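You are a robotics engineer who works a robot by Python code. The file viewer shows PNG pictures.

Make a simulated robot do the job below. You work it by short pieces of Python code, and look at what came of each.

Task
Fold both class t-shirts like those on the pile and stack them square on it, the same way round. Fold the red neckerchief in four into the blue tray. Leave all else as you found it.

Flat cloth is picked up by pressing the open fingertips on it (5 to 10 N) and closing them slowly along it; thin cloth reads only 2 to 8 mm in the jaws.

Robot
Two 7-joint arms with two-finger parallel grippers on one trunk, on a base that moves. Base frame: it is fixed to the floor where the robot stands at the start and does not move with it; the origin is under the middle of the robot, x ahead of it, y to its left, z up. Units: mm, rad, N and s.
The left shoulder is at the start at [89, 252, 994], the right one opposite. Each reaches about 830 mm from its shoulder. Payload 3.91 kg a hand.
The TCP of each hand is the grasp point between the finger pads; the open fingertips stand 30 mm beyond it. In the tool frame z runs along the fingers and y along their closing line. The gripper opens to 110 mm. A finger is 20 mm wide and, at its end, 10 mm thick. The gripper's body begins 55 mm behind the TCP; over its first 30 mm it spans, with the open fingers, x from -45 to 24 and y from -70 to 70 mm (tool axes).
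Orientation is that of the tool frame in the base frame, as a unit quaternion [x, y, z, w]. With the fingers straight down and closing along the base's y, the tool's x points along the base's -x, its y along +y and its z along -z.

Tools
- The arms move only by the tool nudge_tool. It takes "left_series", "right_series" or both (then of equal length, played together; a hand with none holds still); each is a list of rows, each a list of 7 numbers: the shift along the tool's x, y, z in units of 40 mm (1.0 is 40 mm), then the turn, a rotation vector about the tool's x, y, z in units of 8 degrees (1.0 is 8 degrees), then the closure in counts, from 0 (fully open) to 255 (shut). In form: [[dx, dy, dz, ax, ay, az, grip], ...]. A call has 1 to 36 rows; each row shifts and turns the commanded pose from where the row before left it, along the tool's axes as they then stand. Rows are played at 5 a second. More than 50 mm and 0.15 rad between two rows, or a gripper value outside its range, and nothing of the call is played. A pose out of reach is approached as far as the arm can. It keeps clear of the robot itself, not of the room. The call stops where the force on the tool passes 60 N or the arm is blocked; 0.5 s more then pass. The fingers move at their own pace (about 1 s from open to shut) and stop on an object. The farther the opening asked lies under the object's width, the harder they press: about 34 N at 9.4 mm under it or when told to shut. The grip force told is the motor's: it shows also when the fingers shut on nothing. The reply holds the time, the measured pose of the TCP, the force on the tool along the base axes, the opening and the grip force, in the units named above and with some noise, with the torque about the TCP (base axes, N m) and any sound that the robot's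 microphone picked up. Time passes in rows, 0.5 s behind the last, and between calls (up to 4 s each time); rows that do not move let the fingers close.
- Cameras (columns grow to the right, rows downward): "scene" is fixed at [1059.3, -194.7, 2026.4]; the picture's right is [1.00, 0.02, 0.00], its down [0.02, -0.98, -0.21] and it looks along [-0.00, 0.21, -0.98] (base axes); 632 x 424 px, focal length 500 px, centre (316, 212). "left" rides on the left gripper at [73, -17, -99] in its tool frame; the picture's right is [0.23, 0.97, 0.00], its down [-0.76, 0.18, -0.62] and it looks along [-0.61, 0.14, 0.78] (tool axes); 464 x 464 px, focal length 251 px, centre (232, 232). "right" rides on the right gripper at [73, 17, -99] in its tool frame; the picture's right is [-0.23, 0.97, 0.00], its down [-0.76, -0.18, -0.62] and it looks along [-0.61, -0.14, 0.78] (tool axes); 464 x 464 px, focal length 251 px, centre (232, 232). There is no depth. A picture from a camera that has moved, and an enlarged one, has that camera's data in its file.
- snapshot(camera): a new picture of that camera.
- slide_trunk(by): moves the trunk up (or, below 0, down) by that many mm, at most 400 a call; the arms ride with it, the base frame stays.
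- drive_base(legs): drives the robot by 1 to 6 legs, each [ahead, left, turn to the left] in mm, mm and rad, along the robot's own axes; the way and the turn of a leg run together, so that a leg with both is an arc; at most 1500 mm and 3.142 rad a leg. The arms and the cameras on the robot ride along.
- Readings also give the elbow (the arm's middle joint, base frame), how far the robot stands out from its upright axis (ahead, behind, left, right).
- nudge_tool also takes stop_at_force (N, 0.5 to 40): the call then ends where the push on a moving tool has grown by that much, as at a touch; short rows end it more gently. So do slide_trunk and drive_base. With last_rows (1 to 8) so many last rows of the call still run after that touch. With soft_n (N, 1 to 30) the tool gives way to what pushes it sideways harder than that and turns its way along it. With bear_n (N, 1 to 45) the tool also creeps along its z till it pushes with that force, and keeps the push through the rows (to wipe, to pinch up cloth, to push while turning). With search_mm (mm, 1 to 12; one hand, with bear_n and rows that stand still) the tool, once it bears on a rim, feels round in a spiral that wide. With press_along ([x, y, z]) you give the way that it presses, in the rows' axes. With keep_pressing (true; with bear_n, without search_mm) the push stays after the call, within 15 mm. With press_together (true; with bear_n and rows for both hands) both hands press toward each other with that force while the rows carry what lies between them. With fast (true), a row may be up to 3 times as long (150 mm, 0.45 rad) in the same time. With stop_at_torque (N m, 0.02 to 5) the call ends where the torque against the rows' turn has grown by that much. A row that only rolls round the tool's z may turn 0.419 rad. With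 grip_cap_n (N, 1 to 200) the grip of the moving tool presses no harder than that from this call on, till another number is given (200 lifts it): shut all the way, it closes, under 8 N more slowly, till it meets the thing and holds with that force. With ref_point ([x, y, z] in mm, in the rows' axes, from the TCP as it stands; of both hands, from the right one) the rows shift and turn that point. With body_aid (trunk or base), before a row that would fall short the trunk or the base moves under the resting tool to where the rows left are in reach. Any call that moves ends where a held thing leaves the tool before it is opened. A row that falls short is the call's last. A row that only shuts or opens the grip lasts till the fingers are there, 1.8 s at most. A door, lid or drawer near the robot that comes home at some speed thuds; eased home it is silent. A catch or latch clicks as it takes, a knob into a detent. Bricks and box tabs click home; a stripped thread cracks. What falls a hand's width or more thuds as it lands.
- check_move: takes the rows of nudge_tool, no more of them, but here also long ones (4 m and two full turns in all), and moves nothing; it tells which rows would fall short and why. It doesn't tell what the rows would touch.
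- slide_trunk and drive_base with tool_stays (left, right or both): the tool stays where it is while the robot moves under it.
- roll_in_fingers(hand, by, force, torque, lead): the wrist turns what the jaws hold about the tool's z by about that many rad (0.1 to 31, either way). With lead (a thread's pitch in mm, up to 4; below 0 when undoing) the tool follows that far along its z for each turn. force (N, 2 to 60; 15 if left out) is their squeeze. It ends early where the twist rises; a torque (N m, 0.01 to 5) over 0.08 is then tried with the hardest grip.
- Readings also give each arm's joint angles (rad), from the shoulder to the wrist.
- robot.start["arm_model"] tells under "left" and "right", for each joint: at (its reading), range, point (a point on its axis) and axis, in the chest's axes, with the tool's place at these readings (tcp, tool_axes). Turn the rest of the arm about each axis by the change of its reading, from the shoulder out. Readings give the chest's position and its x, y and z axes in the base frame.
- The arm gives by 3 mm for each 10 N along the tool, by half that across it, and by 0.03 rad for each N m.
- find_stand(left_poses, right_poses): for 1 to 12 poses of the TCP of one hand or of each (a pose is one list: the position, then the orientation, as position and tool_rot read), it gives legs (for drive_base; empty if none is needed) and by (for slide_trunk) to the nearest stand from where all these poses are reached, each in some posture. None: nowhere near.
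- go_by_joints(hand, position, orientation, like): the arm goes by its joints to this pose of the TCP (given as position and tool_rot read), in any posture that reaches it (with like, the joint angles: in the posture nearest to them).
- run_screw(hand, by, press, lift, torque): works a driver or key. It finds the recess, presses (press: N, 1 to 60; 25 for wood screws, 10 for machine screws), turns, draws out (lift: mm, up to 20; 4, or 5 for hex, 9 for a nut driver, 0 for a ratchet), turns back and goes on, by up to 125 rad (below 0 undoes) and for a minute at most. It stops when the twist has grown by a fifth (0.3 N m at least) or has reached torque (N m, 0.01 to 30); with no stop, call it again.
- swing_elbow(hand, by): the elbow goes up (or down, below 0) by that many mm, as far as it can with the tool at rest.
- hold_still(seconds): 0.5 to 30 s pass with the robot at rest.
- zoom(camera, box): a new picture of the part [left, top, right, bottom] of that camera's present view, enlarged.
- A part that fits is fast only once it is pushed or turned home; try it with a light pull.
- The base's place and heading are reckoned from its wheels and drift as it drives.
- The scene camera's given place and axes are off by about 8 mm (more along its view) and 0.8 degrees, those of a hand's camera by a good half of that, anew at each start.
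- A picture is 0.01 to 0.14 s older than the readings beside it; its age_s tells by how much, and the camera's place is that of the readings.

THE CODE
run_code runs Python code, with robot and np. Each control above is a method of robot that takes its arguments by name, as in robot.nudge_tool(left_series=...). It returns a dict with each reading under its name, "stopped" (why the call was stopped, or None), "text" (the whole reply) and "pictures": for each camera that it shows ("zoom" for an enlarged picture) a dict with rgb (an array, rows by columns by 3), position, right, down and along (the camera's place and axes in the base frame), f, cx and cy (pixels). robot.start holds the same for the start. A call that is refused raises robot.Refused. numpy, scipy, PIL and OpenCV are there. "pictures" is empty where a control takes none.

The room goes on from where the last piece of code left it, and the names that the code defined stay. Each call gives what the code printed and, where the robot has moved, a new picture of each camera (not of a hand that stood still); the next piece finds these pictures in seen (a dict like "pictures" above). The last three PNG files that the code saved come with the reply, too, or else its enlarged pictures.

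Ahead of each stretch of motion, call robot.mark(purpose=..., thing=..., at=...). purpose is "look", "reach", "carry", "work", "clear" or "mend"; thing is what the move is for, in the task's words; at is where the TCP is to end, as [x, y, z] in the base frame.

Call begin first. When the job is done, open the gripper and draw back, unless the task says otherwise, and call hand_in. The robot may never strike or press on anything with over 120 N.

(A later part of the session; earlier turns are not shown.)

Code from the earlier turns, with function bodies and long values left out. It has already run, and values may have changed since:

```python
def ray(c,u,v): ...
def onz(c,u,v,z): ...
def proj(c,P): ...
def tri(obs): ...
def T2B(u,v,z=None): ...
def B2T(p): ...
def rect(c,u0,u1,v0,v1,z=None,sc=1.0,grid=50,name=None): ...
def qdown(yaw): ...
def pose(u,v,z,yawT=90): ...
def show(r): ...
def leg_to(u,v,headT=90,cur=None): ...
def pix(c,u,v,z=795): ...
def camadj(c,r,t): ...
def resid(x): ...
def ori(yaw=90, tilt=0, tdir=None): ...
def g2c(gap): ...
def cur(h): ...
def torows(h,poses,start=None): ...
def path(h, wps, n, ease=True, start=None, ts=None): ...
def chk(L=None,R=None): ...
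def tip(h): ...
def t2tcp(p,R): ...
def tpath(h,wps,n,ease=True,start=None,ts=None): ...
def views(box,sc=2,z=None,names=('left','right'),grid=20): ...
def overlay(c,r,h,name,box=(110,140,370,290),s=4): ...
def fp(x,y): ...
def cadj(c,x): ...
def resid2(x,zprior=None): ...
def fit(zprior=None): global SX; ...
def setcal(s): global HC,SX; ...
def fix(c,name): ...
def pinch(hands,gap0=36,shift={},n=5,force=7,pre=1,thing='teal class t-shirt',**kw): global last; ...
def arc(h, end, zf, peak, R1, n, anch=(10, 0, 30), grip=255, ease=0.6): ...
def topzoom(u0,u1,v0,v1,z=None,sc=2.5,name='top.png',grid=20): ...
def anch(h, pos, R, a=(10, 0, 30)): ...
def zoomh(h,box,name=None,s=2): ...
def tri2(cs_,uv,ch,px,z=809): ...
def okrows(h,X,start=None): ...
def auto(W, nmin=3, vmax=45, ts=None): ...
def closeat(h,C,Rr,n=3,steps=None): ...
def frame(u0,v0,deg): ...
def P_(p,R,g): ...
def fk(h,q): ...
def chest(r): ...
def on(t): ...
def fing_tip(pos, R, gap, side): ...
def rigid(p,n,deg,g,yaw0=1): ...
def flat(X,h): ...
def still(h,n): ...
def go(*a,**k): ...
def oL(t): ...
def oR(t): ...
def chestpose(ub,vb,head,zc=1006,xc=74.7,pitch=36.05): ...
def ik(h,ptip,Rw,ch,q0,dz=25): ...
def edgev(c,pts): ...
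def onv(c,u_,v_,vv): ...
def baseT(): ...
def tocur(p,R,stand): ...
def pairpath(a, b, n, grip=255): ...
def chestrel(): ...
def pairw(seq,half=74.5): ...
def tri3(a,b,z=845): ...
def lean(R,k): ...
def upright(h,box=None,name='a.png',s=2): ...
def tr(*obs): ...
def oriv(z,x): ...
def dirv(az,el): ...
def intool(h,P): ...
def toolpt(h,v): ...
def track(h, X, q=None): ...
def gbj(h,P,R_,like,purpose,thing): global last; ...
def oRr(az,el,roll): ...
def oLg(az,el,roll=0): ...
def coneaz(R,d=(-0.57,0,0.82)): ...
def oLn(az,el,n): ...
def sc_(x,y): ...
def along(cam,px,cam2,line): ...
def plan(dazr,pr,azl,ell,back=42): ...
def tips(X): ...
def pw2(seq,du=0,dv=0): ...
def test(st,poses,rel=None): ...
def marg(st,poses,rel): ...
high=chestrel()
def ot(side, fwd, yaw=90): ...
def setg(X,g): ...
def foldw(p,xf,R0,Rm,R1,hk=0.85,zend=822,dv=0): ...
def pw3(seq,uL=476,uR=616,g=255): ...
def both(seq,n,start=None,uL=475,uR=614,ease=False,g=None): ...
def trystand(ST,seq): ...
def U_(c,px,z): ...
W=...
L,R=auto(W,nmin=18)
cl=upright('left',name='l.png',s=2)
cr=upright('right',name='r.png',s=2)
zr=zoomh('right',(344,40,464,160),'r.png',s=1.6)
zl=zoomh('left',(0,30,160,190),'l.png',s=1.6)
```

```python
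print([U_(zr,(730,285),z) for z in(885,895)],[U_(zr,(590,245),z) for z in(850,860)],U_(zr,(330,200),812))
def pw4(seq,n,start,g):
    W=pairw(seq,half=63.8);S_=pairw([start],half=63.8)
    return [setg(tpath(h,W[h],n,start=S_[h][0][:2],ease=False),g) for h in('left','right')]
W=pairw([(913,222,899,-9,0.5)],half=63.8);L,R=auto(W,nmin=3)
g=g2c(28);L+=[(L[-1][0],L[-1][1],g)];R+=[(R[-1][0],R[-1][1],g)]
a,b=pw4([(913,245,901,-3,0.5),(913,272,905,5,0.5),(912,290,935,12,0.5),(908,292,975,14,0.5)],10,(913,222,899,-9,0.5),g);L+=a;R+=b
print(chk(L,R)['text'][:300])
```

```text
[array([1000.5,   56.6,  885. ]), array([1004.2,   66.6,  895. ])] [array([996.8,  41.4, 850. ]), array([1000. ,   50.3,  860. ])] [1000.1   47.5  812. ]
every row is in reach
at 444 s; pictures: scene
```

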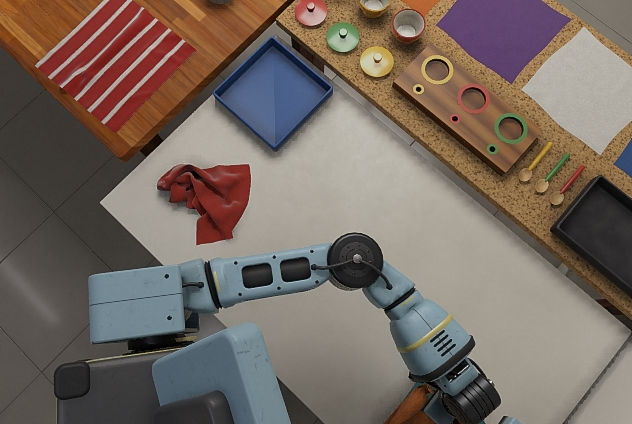

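```python
W=pairw([(913,217,899,-9,0.5)],half=63.8);L,R=auto(W,nmin=2)
L+=[(L[-1][0],L[-1][1],g)];R+=[(R[-1][0],R[-1][1],g)]
a,b=pw4([(913,240,904,-3,0.5),(913,266,908,5,0.5),(912,286,938,12,0.5),(905,288,985,14,0.5)],10,(913,217,899,-9,0.5),g);L+=a;R+=b
go(L,R,'clear','orange class t-shirt')
cl=upright('left',name='l.png',s=2);cr=upright('right',name='r.png',s=2)
```

```text
stopped: None t 447.1 base [756.1, -403.7, 0.155] chest [792.7, -397.0, 1182.8]
  left T [ 841.   280.2 1013.6] F [0.0, 0.3, 0.4] gap 27.7 grip 0.3 elbow [ 535.  276. 1213.]
  right T [ 970.1  281.6 1014.8] F [-0.2, 0.0, 0.6] gap 28.3 grip 0.0 elbow [ 966.  -70. 1158.]
  >> ["left joints allow a turn about the tool's z of: [3.142, -2.793]", "right joints allow a turn about the tool's z of: [4.538, -1.396]"]
   left tip [841.1 287.3 984.5] joints [2.094, 0.178, -1.691, 1.311, 1.48, -1.564, 0.25]
   right tip [970.1 288.9 985.7] joints [1.895, 0.145, -1.312, 0.937, 1.34, -1.484, -1.491]
at 447 s; pictures: scene, right, left, l.png, r.png
```

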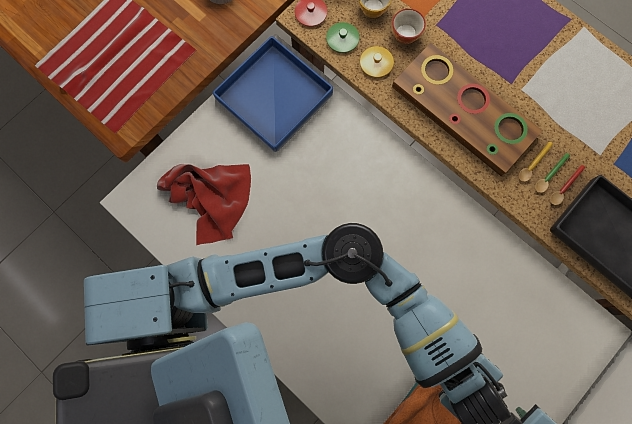

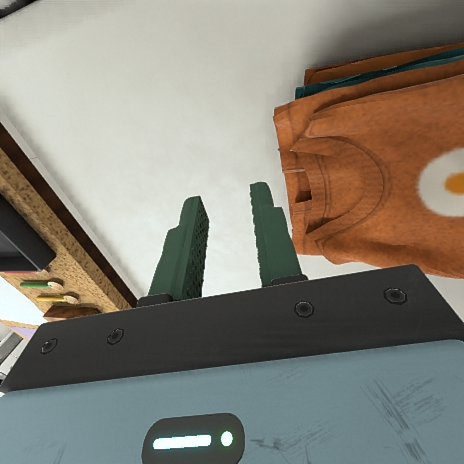

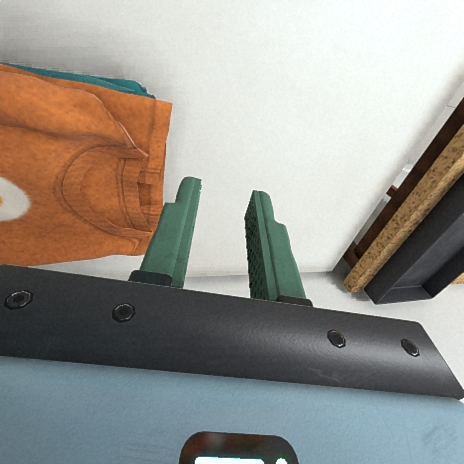

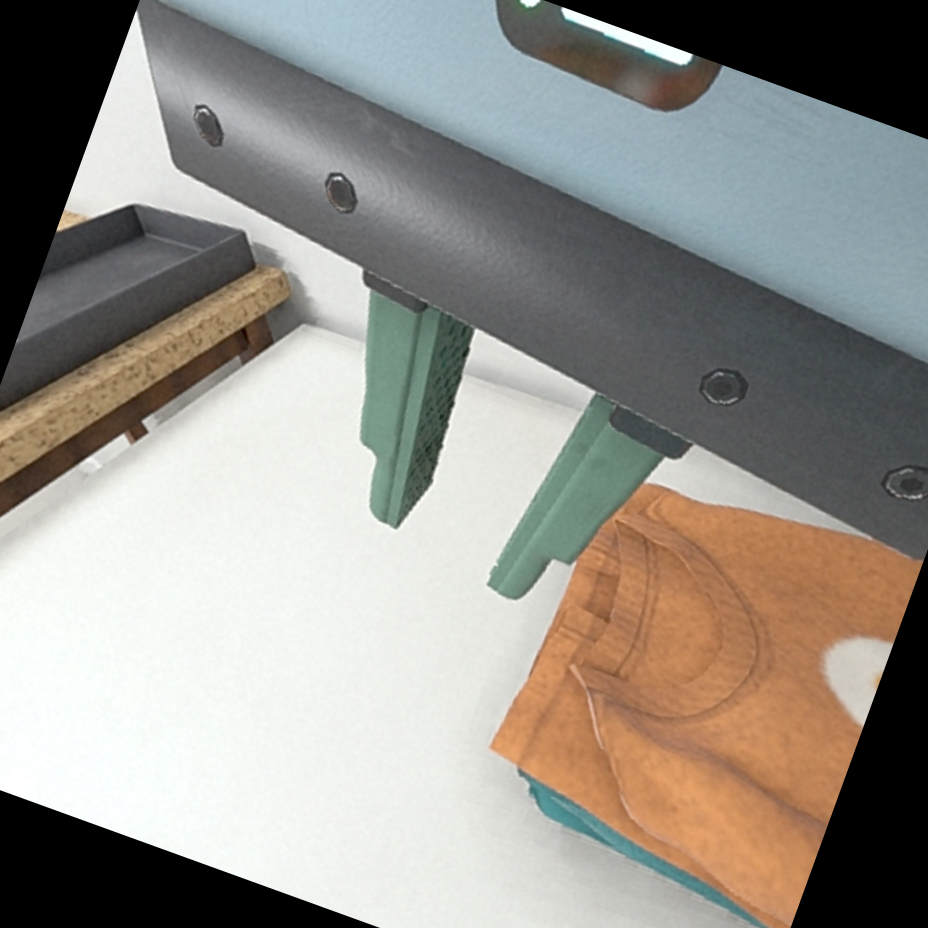

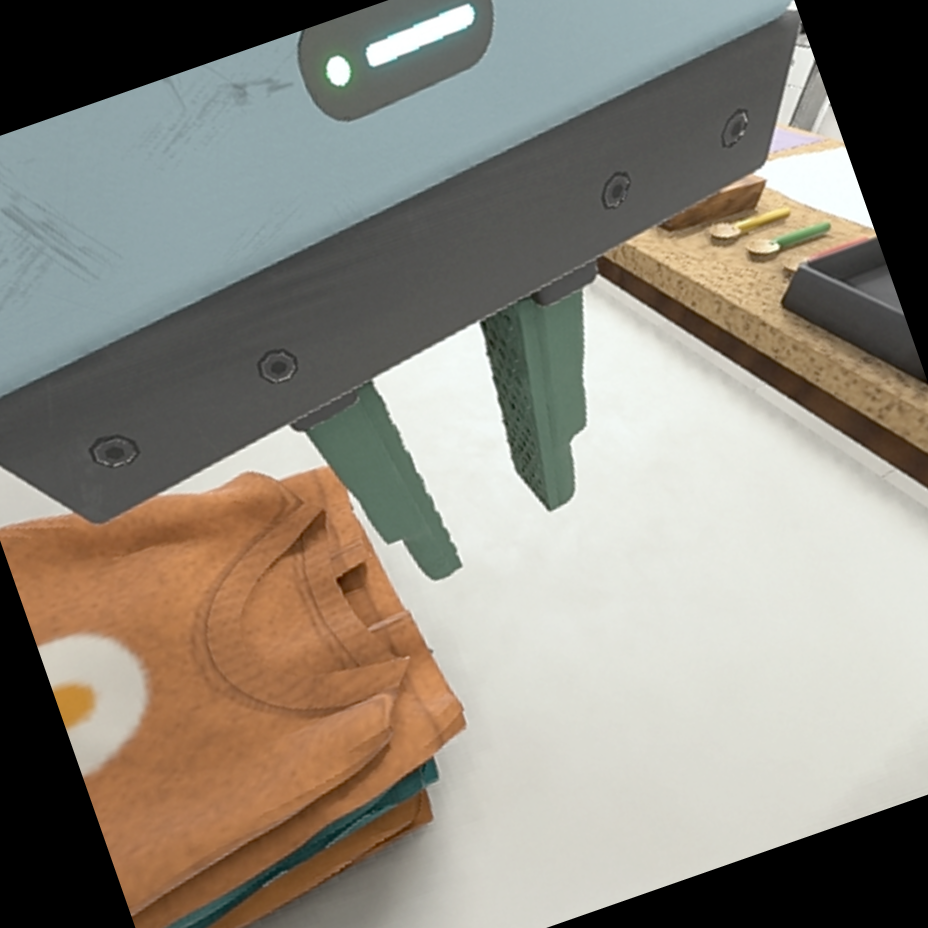

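```python
print('collar L',tr((cl,573,664),(cr,323,512)),'R',tr((cl,617,518),(cr,408,657)),'hem L',tr((cl,491,747),(cr,329,467)),'hem R',U_(cr,(465,722),882))
print('teal BR',U_(cr,(438,778),850),'bottom BR',U_(cr,(432,820),810),'yolk',U_(cr,(70,705),898))
rect(cl,780,1040,100,320,z=886,sc=3,grid=20,name='l.png');rect(cr,780,1040,100,320,z=886,sc=3,grid=20,name='r.png')
topzoom(0,460,20,660,sc=1.5,grid=50)
```

```text
collar L (array([864.9, 246.6, 889.5]), [2.9, 2.9]) R (array([957.4, 255. , 881.9]), [3.7, 3.7]) hem L (array([822.1, 262.6, 877.7]), [1.7, 1.7]) hem R [993.8 268.4 882. ]
teal BR [1000.2  251.4  850. ] bottom BR [1006.8  243.2  810. ] yolk [918.4 131.7 898. ]
at 447 s; pictures: l.png, r.png, top.png
```

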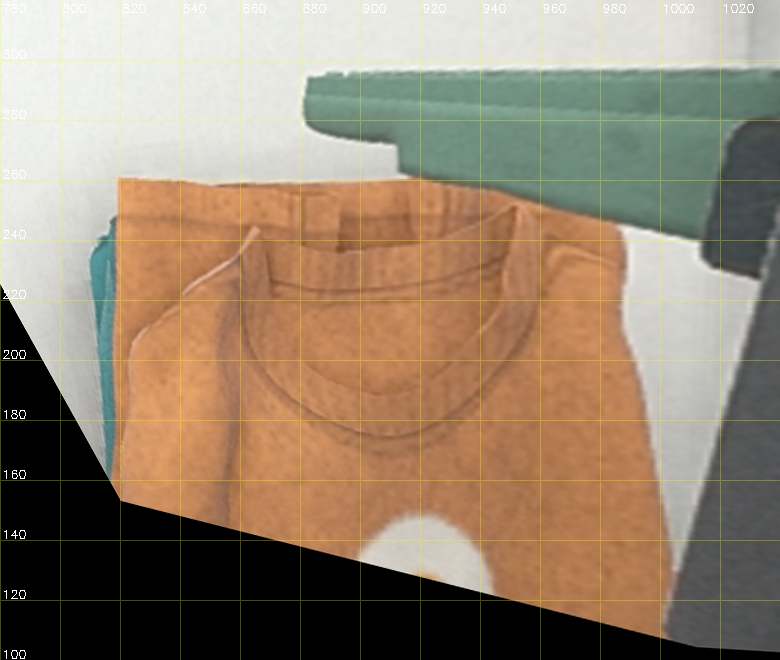

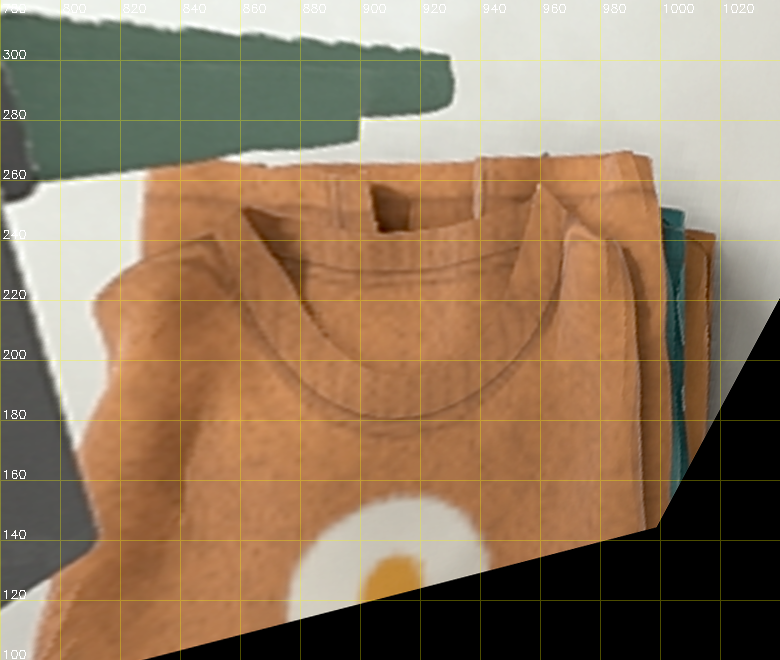

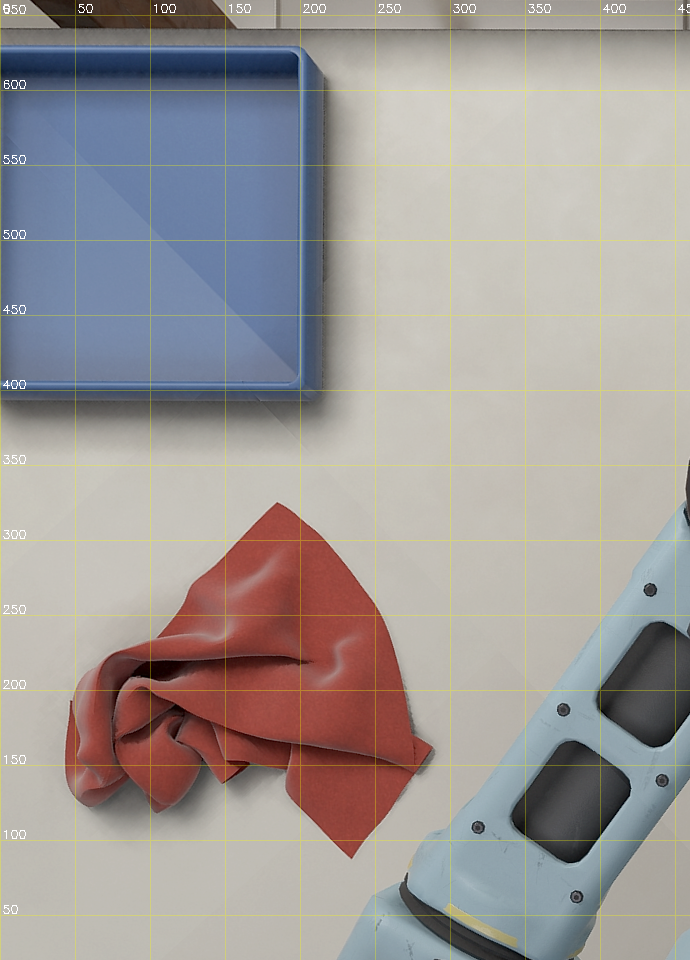

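```python
zs=zoomh('scene',(150,155,260,250),'zs.png',s=2.2)
zs2=zoomh('scene',(190,200,255,250),'zs2.png',s=2)
zs3=zoomh('scene',(152,158,215,215),'zs3.png',s=2)
```

```text
at 447 s; pictures: zs.png, zs2.png, zs3.png
```

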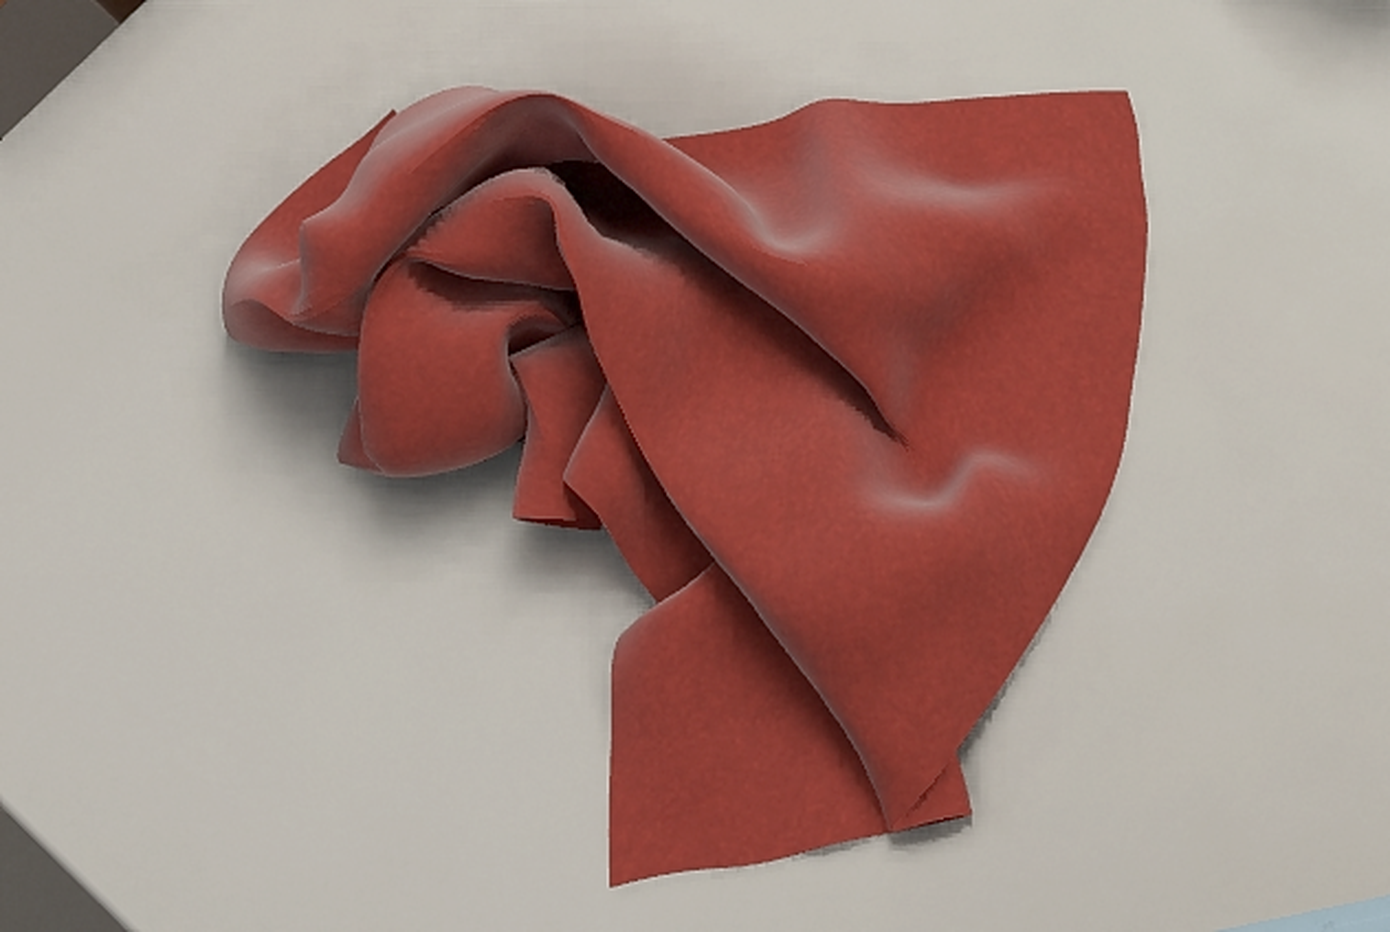

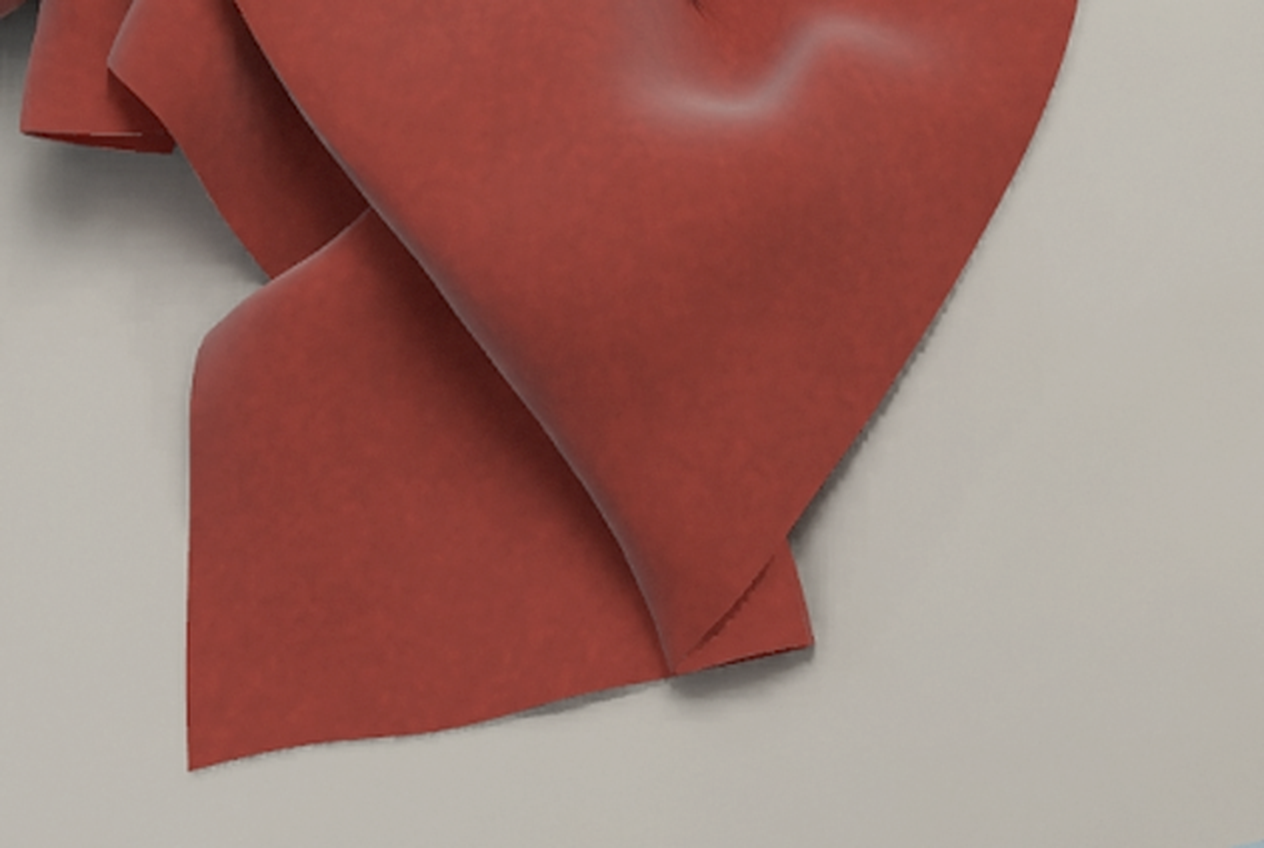

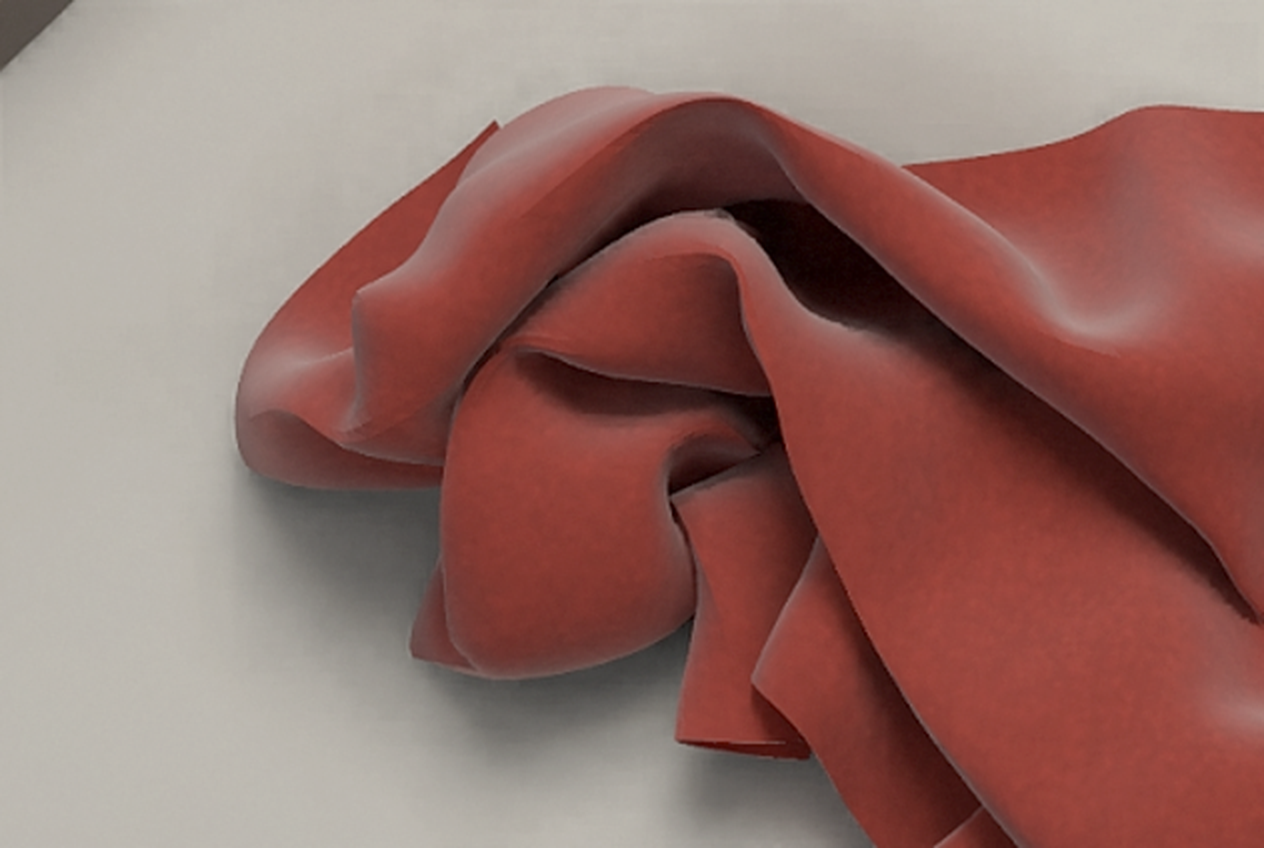

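```python
def Z_(px,z=807): return B2T(onz(zs,*px,z))
for n_,px in dict(C1=(1128,92),e1=(1146,230),e1b=(960,100),C2=(611,885),e2=(760,862),e2b=(611,700)).items(): print(n_,np.round(Z_(px),1))
edge=[(1128,92),(1146,220),(1138,350),(1118,470),(1060,595),(960,745),(890,830),(970,815),(760,862),(611,885)];print('edge length',sum(np.linalg.norm(Z_(a)-Z_(b)) for a,b in zip(edge[:-1],edge[1:])))
qL=np.array([1.8,0.5,-1.6,1.5,1.3,-1.4,-0.9]);qR=np.array([1.8,0.4,-1.7,1.8,1.3,-1.4,1.0])
X0=290
PP=[('left',(182,300,805),ori(-48,0)),('right',(233,115,807),ori(50,0)),
    ('left',(X0,360,1135),ori(-90,20,0)),('right',(X0,55,1135),ori(90,15,180)),
    ('left',(X0-160,360,960),ori(-90,0,0)),('right',(X0-160,55,960),ori(90,10,180)),
    ('left',(X0-30,360,815),ori(-90,15,180)),('right',(X0-30,55,815),ori(90,25,180))]
res=[]
for u in(0,50,100,150):
    for v in(-210,-260):
        for hd in(50,60,70,80): res.append((round(marg((u,v,hd),PP,high),2),u,v,hd))
res.sort(reverse=True);print(res[:6]);print(test(res[0][1:],PP))
c=robot.snapshot(camera='scene')['pictures']['scene'];cs=fix(c,'scene')
print('wood corner',np.round(B2T(onz(cs,124,158,858))),np.round(B2T(onz(cs,0,40,858))),np.round(B2T(onz(cs,290,5,858))),'start',np.round(B2T([0,0,0])))
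```

```text
C1 [184.2 326.  807. ]
e1 [213.6 302.2 807. ]
e1b [153.2 294.9 807. ]
C2 [233.   88.1 807. ]
e2 [256.6 117.6 807. ]
e2b [199.2 121.5 807. ]
edge length 323.02136999345834
[(np.float64(0.16), 50, -210, 50), (np.float64(0.13), 100, -210, 60), (np.float64(0.1), 150, -210, 70), (np.float64(0.07), 100, -210, 50), (np.float64(0.06), 150, -210, 60), (np.float64(0.05), 50, -260, 50)]
['l446 j2=0.78 j6=-1.26', 'r470 j2=-0.00 j6=-1.26', 'l514 j2=0.68 j6=-1.39', 'r426 j2=0.41 j6=-1.54', 'l435 j2=0.99 j6=-1.49', 'r399 j2=-0.04 j6=-1.32', 'l579 j2=0.35 j6=-1.50', 'r423 j2=0.39 j6=-0.93']
wood corner [-39. 123. 858.] [-517.  125.  858.] [-25. 708. 858.] start [-322. -402.    0.]
at 447 s; pictures: none, as the robot has not moved
```

```python
SN=(110,-215,62);g=g2c(26)
a=tocur((180,305,965),ori(-42,0),SN);b=tocur((226,116,965),ori(48,0),SN);print(np.round(a[0]),np.round(b[0]))
L,R=auto({'left':[(a[0],a[1],g)],'right':[((860,185,990),ori(115,8,90),g),(b[0],b[1],g)]},nmin=14)
print(len(L),chk(L,R)['text'][:300],np.round(np.linalg.norm(tips(L)-tips(R),axis=1)))
```

```text
[683. 294. 965.] [690. 100. 965.]
22 every row is in reach [128. 127. 126. 125. 126. 127. 129. 132. 135. 139. 144. 148. 153. 159.
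 164. 169. 174. 179. 184. 188. 192. 195.]
at 447 s; pictures: scene
```

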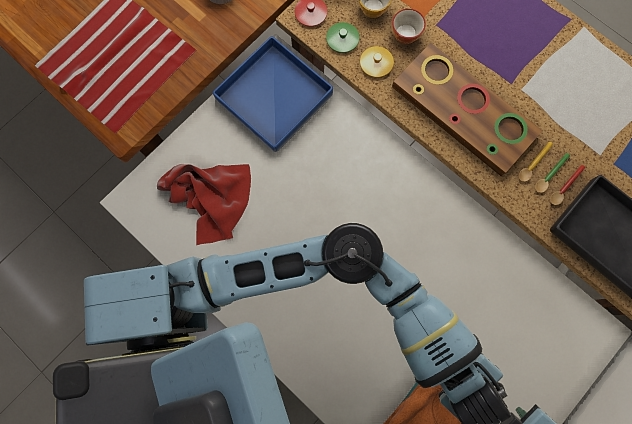

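```python
go(L,R,'reach','red neckerchief')
cr=upright('right',(60,0,400,330),name='r.png',s=2);cl=upright('left',name='l.png',s=1.5)
robot.mark(purpose='reach',thing='red neckerchief',at=[float(x) for x in T2B(226,116,995)])
last=robot.drive_base(legs=[leg_to(*SN)]);show(last);print(baseT(),tip('left')[0],tip('right')[0])
```

```text
stopped: None t 452.0 base [756.1, -403.7, 0.155] chest [793.2, -396.7, 1181.6]
  left T [683.  295.1 995.9] F [-0.5, 0.5, 0.5] gap 27.7 grip 0.2 elbow [ 378.  334. 1195.]
  right T [690.3  99.5 994.8] F [-0.2, -0.2, 0.6] gap 25.3 grip 0.1 elbow [ 952.  -58. 1144.]
  >> ["left joints allow a turn about the tool's z of: [2.269, -3.665]", "right joints allow a turn about the tool's z of: [0.873, -5.061]"]
   left tip [682.9 295.3 965.9] joints [2.054, 0.688, -1.646, 1.808, 1.623, -1.539, -0.703]
   right tip [690.3  99.5 964.8] joints [1.868, 0.093, -1.449, 1.913, 1.511, -1.71, 2.058]
stopped: stopped in leg 1: the robot was blocked (the scanner: something stands in the base's way); the commanded pose is now the measured one t 459.1 base [507.8, -187.3, 0.331] chest [541.1, -177.8, 1181.9]
  left T [268.8 309.7 995. ] F [-0.6, 0.5, 0.3] gap 27.7 grip 0.1 elbow [ -39.  297. 1194.]
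  right T [308.4 118.2 994.7] F [-0.3, -0.6, 0.8] gap 25.3 grip 0.1 elbow [ 593.    7. 1144.]
(np.float64(181.57086218407008), np.float64(-204.77621998096794), np.float64(60.63540341447392)) [268.80215697 309.68877514 965.        ] [308.44704032 118.19482426 964.7       ]
at 459 s; pictures: scene, right, left, r.png, l.png
```

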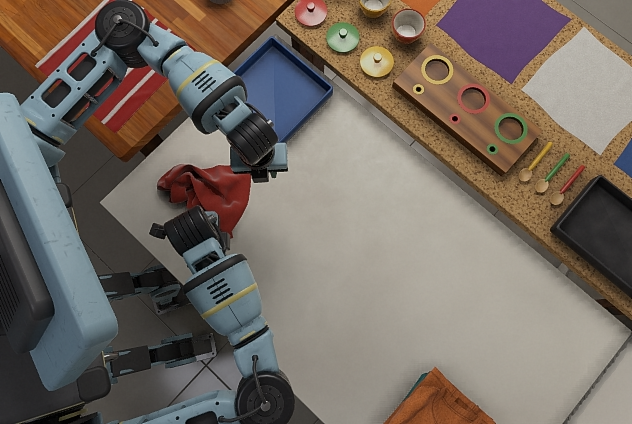

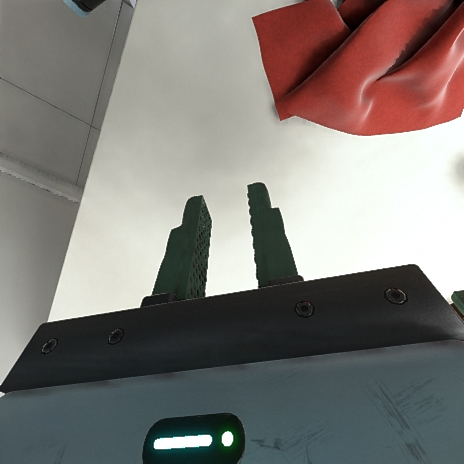

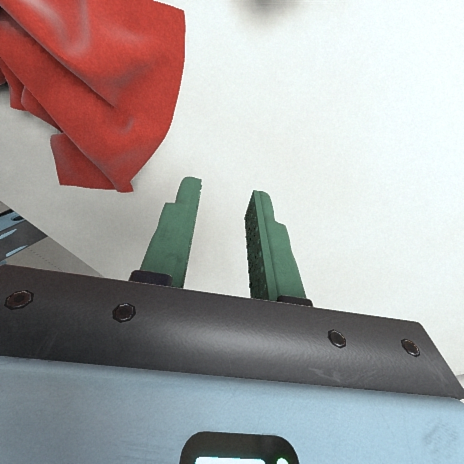

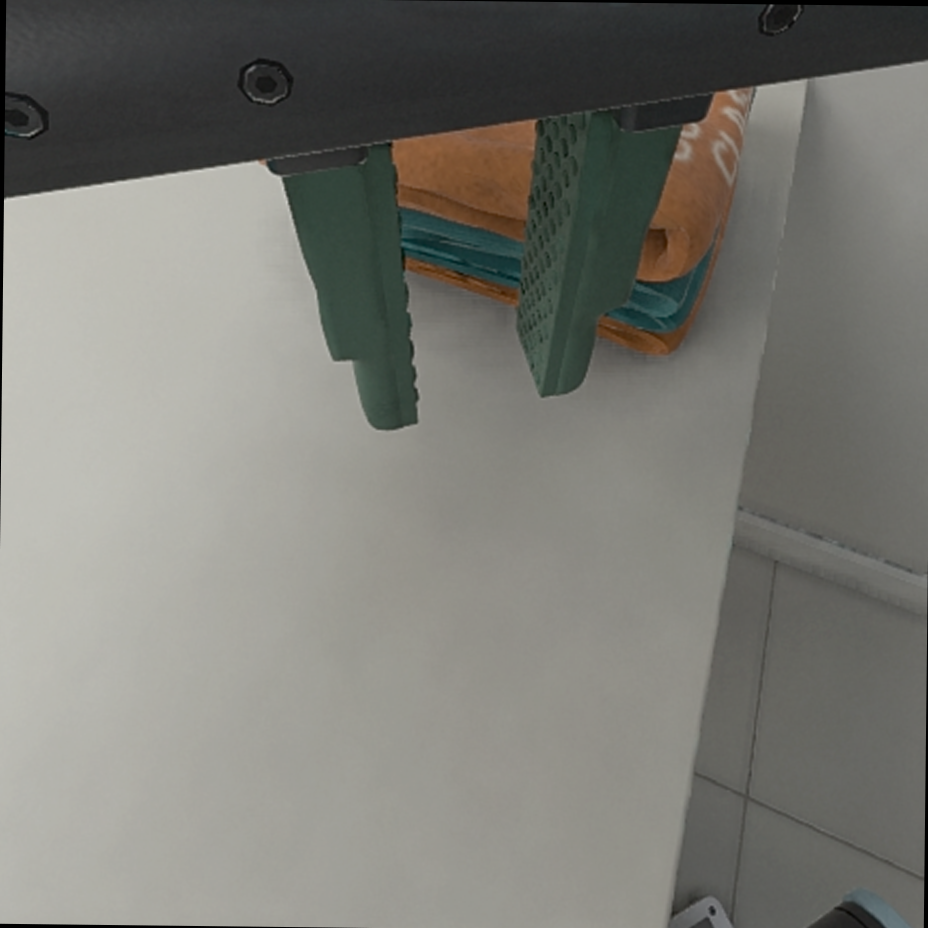

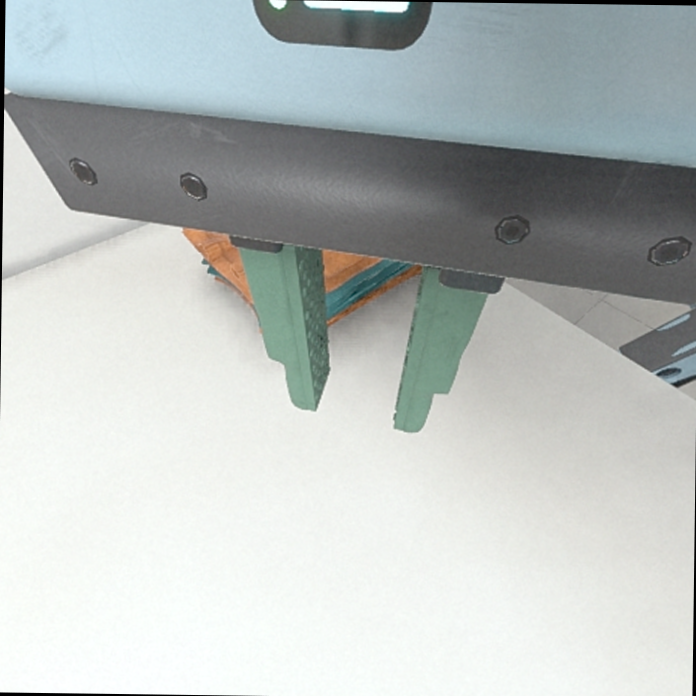

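```python
print(last['text'][-420:])
X0=350
PP=[('left',(178,305,805),ori(-42,0)),('right',(222,117,807),ori(48,0)),
    ('left',(X0,360,1135),ori(-90,20,0)),('right',(X0,55,1135),ori(90,15,180)),
    ('left',(X0-160,360,960),ori(-90,0,0)),('right',(X0-160,55,960),ori(90,10,180)),
    ('left',(X0-30,360,815),ori(-90,15,180)),('right',(X0-30,55,815),ori(90,25,180))]
print(test(baseT(),PP))
PT=[('left',(32,440,1150),oL(45)),('right',(168,440,1150),oR(45)),('left',(32,580,975),oL(52)),('right',(168,580,975),oR(52)),('left',(32,460,822),oL(35)),('right',(168,460,822),oR(35))]
for st in [(190,-210,90),(190,-210,96),(190,-210,102),(130,-245,92)]: print(st,test(st,PT))
views((130,330,60,360),sc=2.6,z=806.5)
```

```text
1, 1144.0]
trunk travel left (down, up): [-434.0, 80.0]
robot x, y, heading: [507.8, -187.3, 0.331]
stands out: [550.0, 280.0, 510.0, 320.0]
chest position: [541.1, -177.8, 1181.9]
chest axes: [[0.8712, 0.2993, -0.3892], [-0.3249, 0.9458, 0.0], [0.3681, 0.1264, 0.9212]]
stops so far: 1
stopped in leg 1: the robot was blocked (the scanner: something stands in the base's way); the commanded pose is now the measured one
['l417 j2=0.90 j6=-1.27', 'r472 j2=-0.19 j6=-1.26', 'l516 j2=0.59 j6=-1.39', 'r379 j2=0.45 j6=-1.49', 'l443 j2=0.89 j6=-1.49', 'r391 j2=-0.09 j6=-1.31', 'l573 j2=0.26 j6=-1.50', 'r373 j2=0.43 j6=-0.85']
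(190, -210, 90) ['l470 j2=0.60 j6=-1.32', 'r535 j2=0.11 j6=-1.43', 'l575 j2=0.36 j6=-0.81', 'r629 j2=-0.19 j6=-0.79', 'l528 j2=0.47 j6=-0.94', 'r587 j2=-0.03 j6=-0.98']
(190, -210, 96) ['l496 j2=0.45 j6=-1.28', 'r510 j2=0.26 j6=-1.49', 'l601 j2=0.15 j6=-0.73', 'r603 j2=0.06 j6=-0.94', 'l554 j2=0.30 j6=-0.89', 'r562 j2=0.15 j6=-1.05']
(190, -210, 102) ['l521 j2=0.29 j6=-1.23', 'r485 j2=0.41 j6=-1.55', 'l628 j2=-0.10 j6=-0.61', 'r576 j2=0.26 j6=-1.03', 'l579 j2=0.12 j6=-0.83', 'r537 j2=0.32 j6=-1.11']
(130, -245, 92) ['l526 j2=0.34 j6=-1.29', 'r529 j2=0.29 j6=-1.36', 'l630 j2=-0.03 j6=-0.65', 'r629 j2=-0.05 j6=-0.72', 'l582 j2=0.18 j6=-0.87', 'r584 j2=0.14 j6=-0.92']
at 459 s; pictures: left_r.png, right_r.png
```

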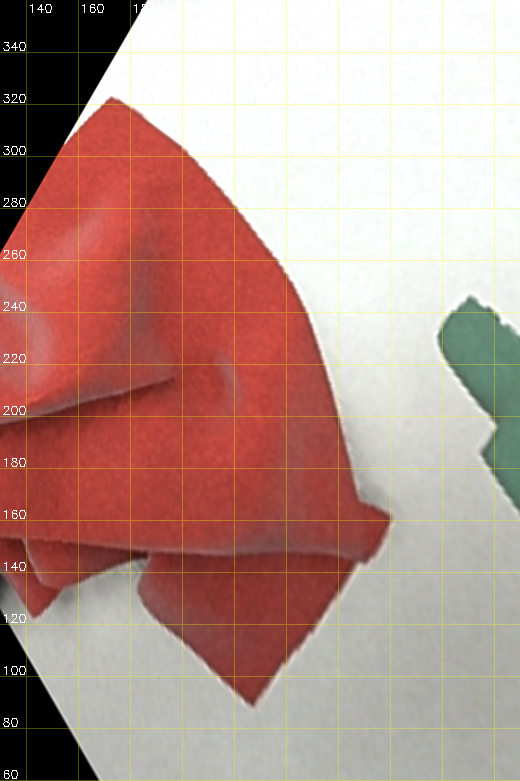

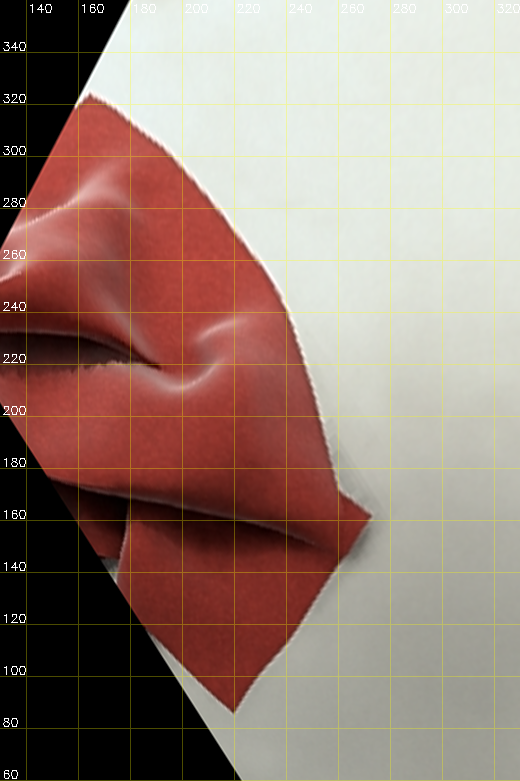

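```python
g=g2c(27)
L,R=auto({'left':[((190,302,890),ori(-42,0),g),((173.5,300,838),ori(-42,0),g)],'right':[((232,112,892),ori(48,0),g),((217,110.5,840),ori(48,0),g)]},nmin=9)
go(L,R,'reach','red neckerchief')
views({'left':(120,240,250,350),'right':(160,280,60,170)},sc=5,z=806,grid=10)
```

```text
stopped: None t 461.2 base [507.8, -187.3, 0.331] chest [541.3, -177.7, 1181.6]
  left T [173.4 299.7 867.8] F [-0.6, 0.4, 0.5] gap 27.7 grip 0.0 elbow [-123.  276. 1140.]
  right T [217.  110.7 870.1] F [0.1, -0.5, 0.8] gap 25.3 grip 0.0 elbow [ 514.   26. 1078.]
  >> ["left joints allow a turn about the tool's z of: [2.269, -3.665]", "right joints allow a turn about the tool's z of: [1.047, -5.061]", 'stops so far: 1']
   left tip [173.4 299.8 837.8] joints [1.845, 0.942, -1.778, 1.99, 1.37, -1.318, -0.712]
   right tip [216.9 110.7 840.1] joints [1.682, -0.145, -1.693, 1.731, 1.276, -1.538, 2.121]
at 461 s; pictures: scene, right, left, left_r.png, right_r.png
```

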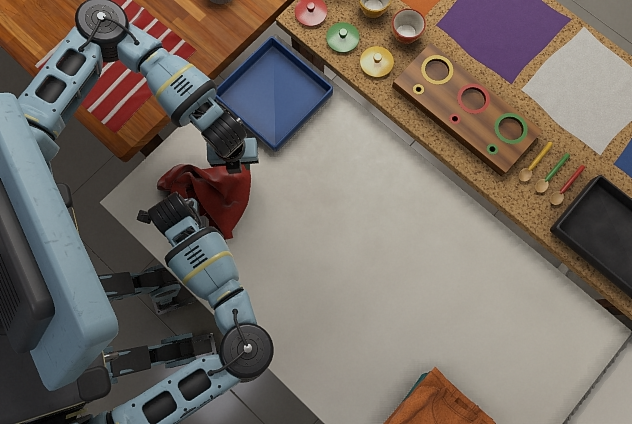

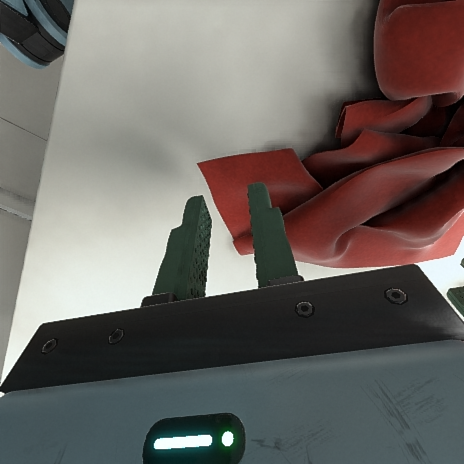

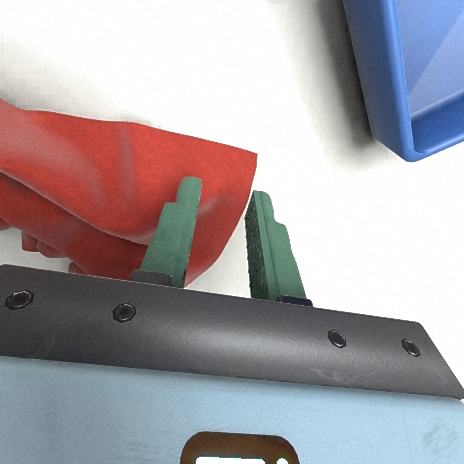

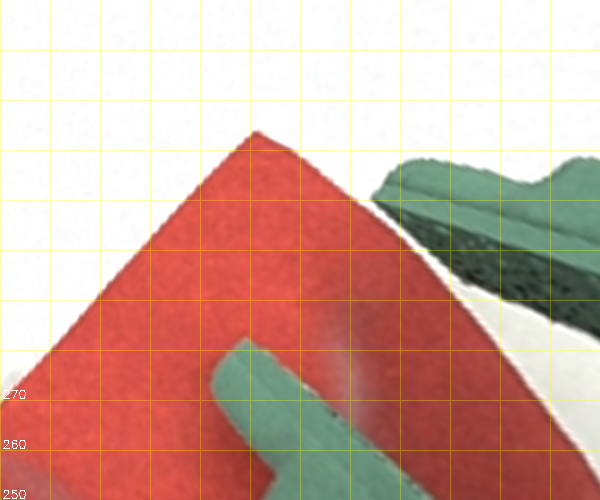

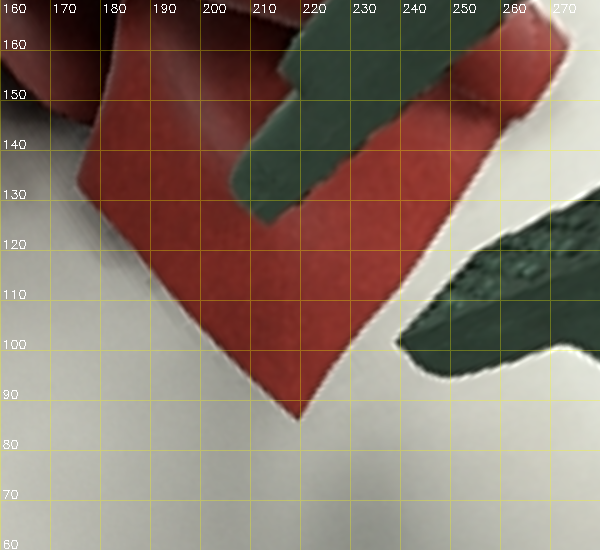

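```python
L,R=auto({'left':[((171,299,808),ori(-40,0),g)],'right':[((215,111.5,810),ori(50,0),g)]},nmin=4)
go(L,R,'reach','red neckerchief')
pinch(['left','right'],gap0=26,n=4,force=7,pre=3,thing='red neckerchief')
zl=upright('left',(140,90,330,280),'l.png',s=1.5);zr=upright('right',(130,90,320,280),'r.png',s=1.5)
```

```text
stopped: None t 462.4 base [507.9, -187.3, 0.331] chest [541.3, -177.8, 1181.7]
  left T [171.  299.6 838. ] F [-0.6, 0.1, 0.4] gap 27.7 grip 0.0 elbow [-121.  276. 1126.]
  right T [215.2 111.  840.4] F [-0.2, -0.6, 0.7] gap 25.3 grip 0.1 elbow [ 509.   22. 1063.]
  >> ["left joints allow a turn about the tool's z of: [2.269, -3.665]", "right joints allow a turn about the tool's z of: [1.222, -5.061]", 'stops so far: 1']
   left tip [170.8 299.5 808. ] joints [1.784, 0.927, -1.794, 1.951, 1.323, -1.274, -0.681]
   right tip [215.2 111.  810.4] joints [1.639, -0.15, -1.742, 1.689, 1.229, -1.494, 2.061]
stopped: None t 474.5 base [507.9, -187.3, 0.331] chest [540.9, -178.2, 1181.7]
  left T [171.6 299.2 833.1] F [0.0, 1.0, 5.2] gap 2.1 grip 12.7 elbow [-120.  276. 1122.]
  right T [214.6 111.1 834.6] F [-1.0, -2.1, 8.6] gap 0.7 grip 1.3 elbow [ 508.   20. 1058.]
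   left tip [171.6 299.2 803.1]
   right tip [214.6 111.2 804.6]
at 475 s; pictures: scene, right, left, l.png, r.png
```

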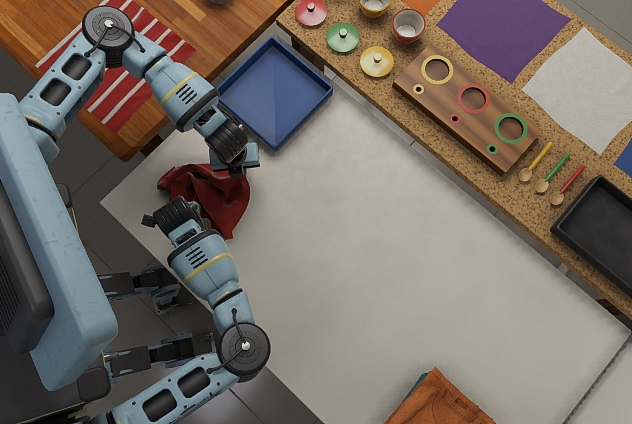

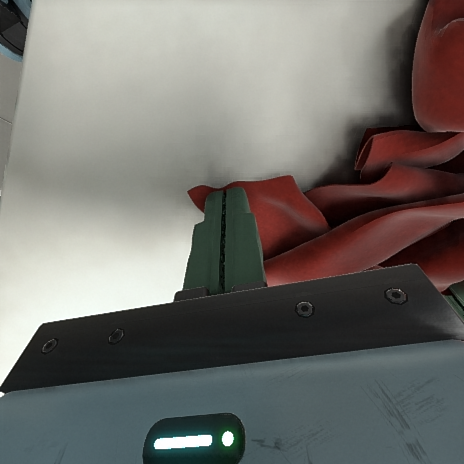

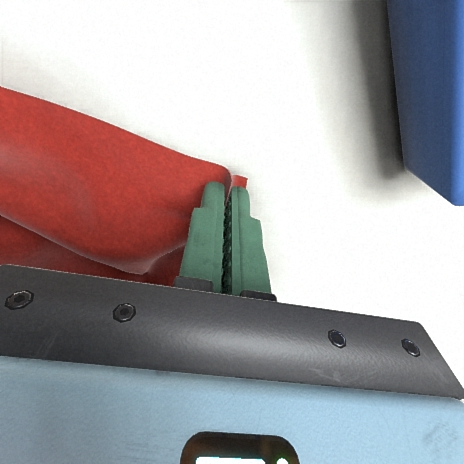

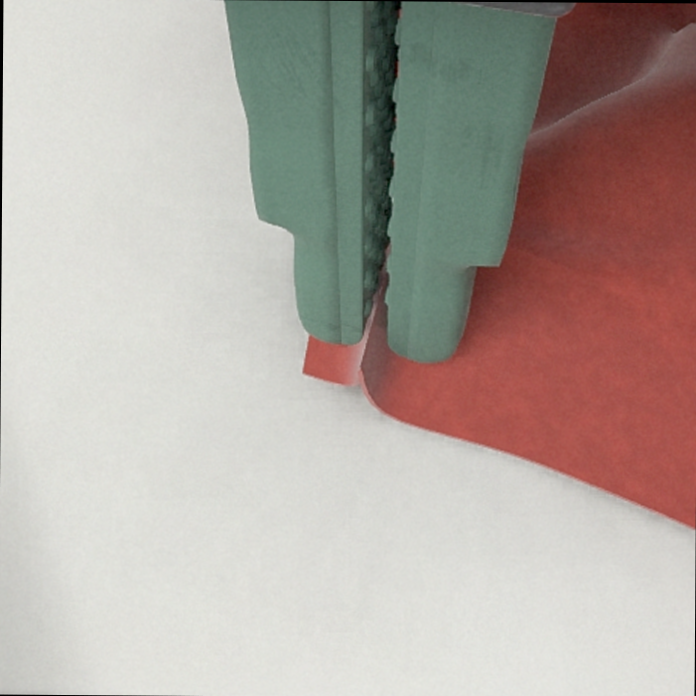

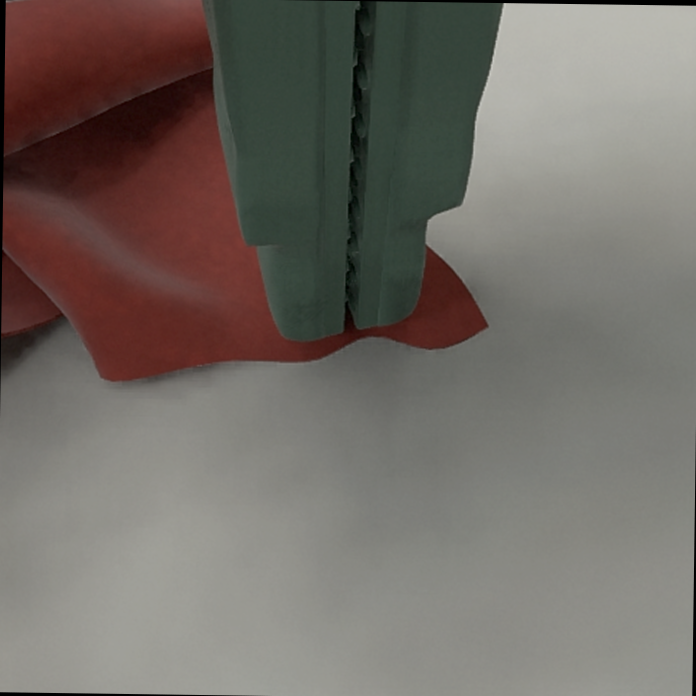

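```python
print('corner',U_(zr,(487,326),807),U_(zr,(440,255),806),U_(zr,(300,360),806),'torque',last['right_torque'],last['left_torque'])
p,Rr=tip('right');C=U_(zr,(487,326),807)[:2];e=dirv(50,0)[:2];n_=dirv(140,0)[:2]
G2=C+17*e+21*n_;print(G2,p)
R=tpath('right',[(p+[0,0,7],Rr,255)],1)+setg(tpath('right',[((*G2,813),ori(50,1,140),0)],2,start=(p+[0,0,7],Rr)),g2c(30))
R+=[(R[-1][0],R[-1][1],g2c(30))]
go(None,R,'mend','red neckerchief')
t0=np.array(last['right_torque']);f0=np.array(last['right_ft_force'])
last=robot.nudge_tool(right_series=[[0,0,0,0,0,0,g2c(30)]]*7,bear_n=9);show(last)
Rr=tip('right')[1];print(tip('right')[0],'torque tool',np.round(Rr.inv().apply(np.array(last['right_torque'])-t0),3),'F tool',np.round(Rr.inv().apply(np.array(last['right_ft_force'])-f0),2))
zr=upright('right',(130,90,320,280),'r.png',s=1.5)
```

```text
corner [220.6  85.8 807. ] [228.1  99.2 806. ] [198.6 106.  806. ] torque [0.07, 0.03, 0.01] [-0.03, -0.15, 0.0]
[215.44045606 112.32129534] [214.5670079  111.15860793 804.60006001]
stopped: None t 475.5 base [507.8, -187.3, 0.331] chest [541.0, -178.0, 1181.7]
  left T [171.6 299.3 833.1] F [-0.4, 0.8, 6.7] gap 2.1 grip 12.3 elbow [-119.  276. 1122.]
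  right T [216.3 111.7 840.4] F [-0.1, -0.1, 0.9] gap 29.7 grip 0.0 elbow [ 511.   21. 1060.]
  >> ["right joints allow a turn about the tool's z of: [1.222, -5.061]", 'stops so far: 1']
   right tip [216.1 111.9 810.4] joints [1.63, -0.143, -1.735, 1.695, 1.215, -1.497, 2.066]
stopped: None t 477.1 base [507.9, -187.3, 0.331] chest [540.9, -178.2, 1181.6]
  left T [171.7 299.3 833.1] F [-0.3, 1.5, 7.3] gap 2.1 grip 12.0 elbow [-119.  276. 1122.]
  right T [215.7 112.1 834.8] F [0.8, -1.1, 7.8] gap 29.7 grip 0.1 elbow [ 510.   20. 1057.]
[215.55735204 112.36647138 804.80156122] torque tool [ 0.017  0.023 -0.01 ] F tool [-0.77 -1.05 -6.91]
at 477 s; pictures: scene, right, r.png
```

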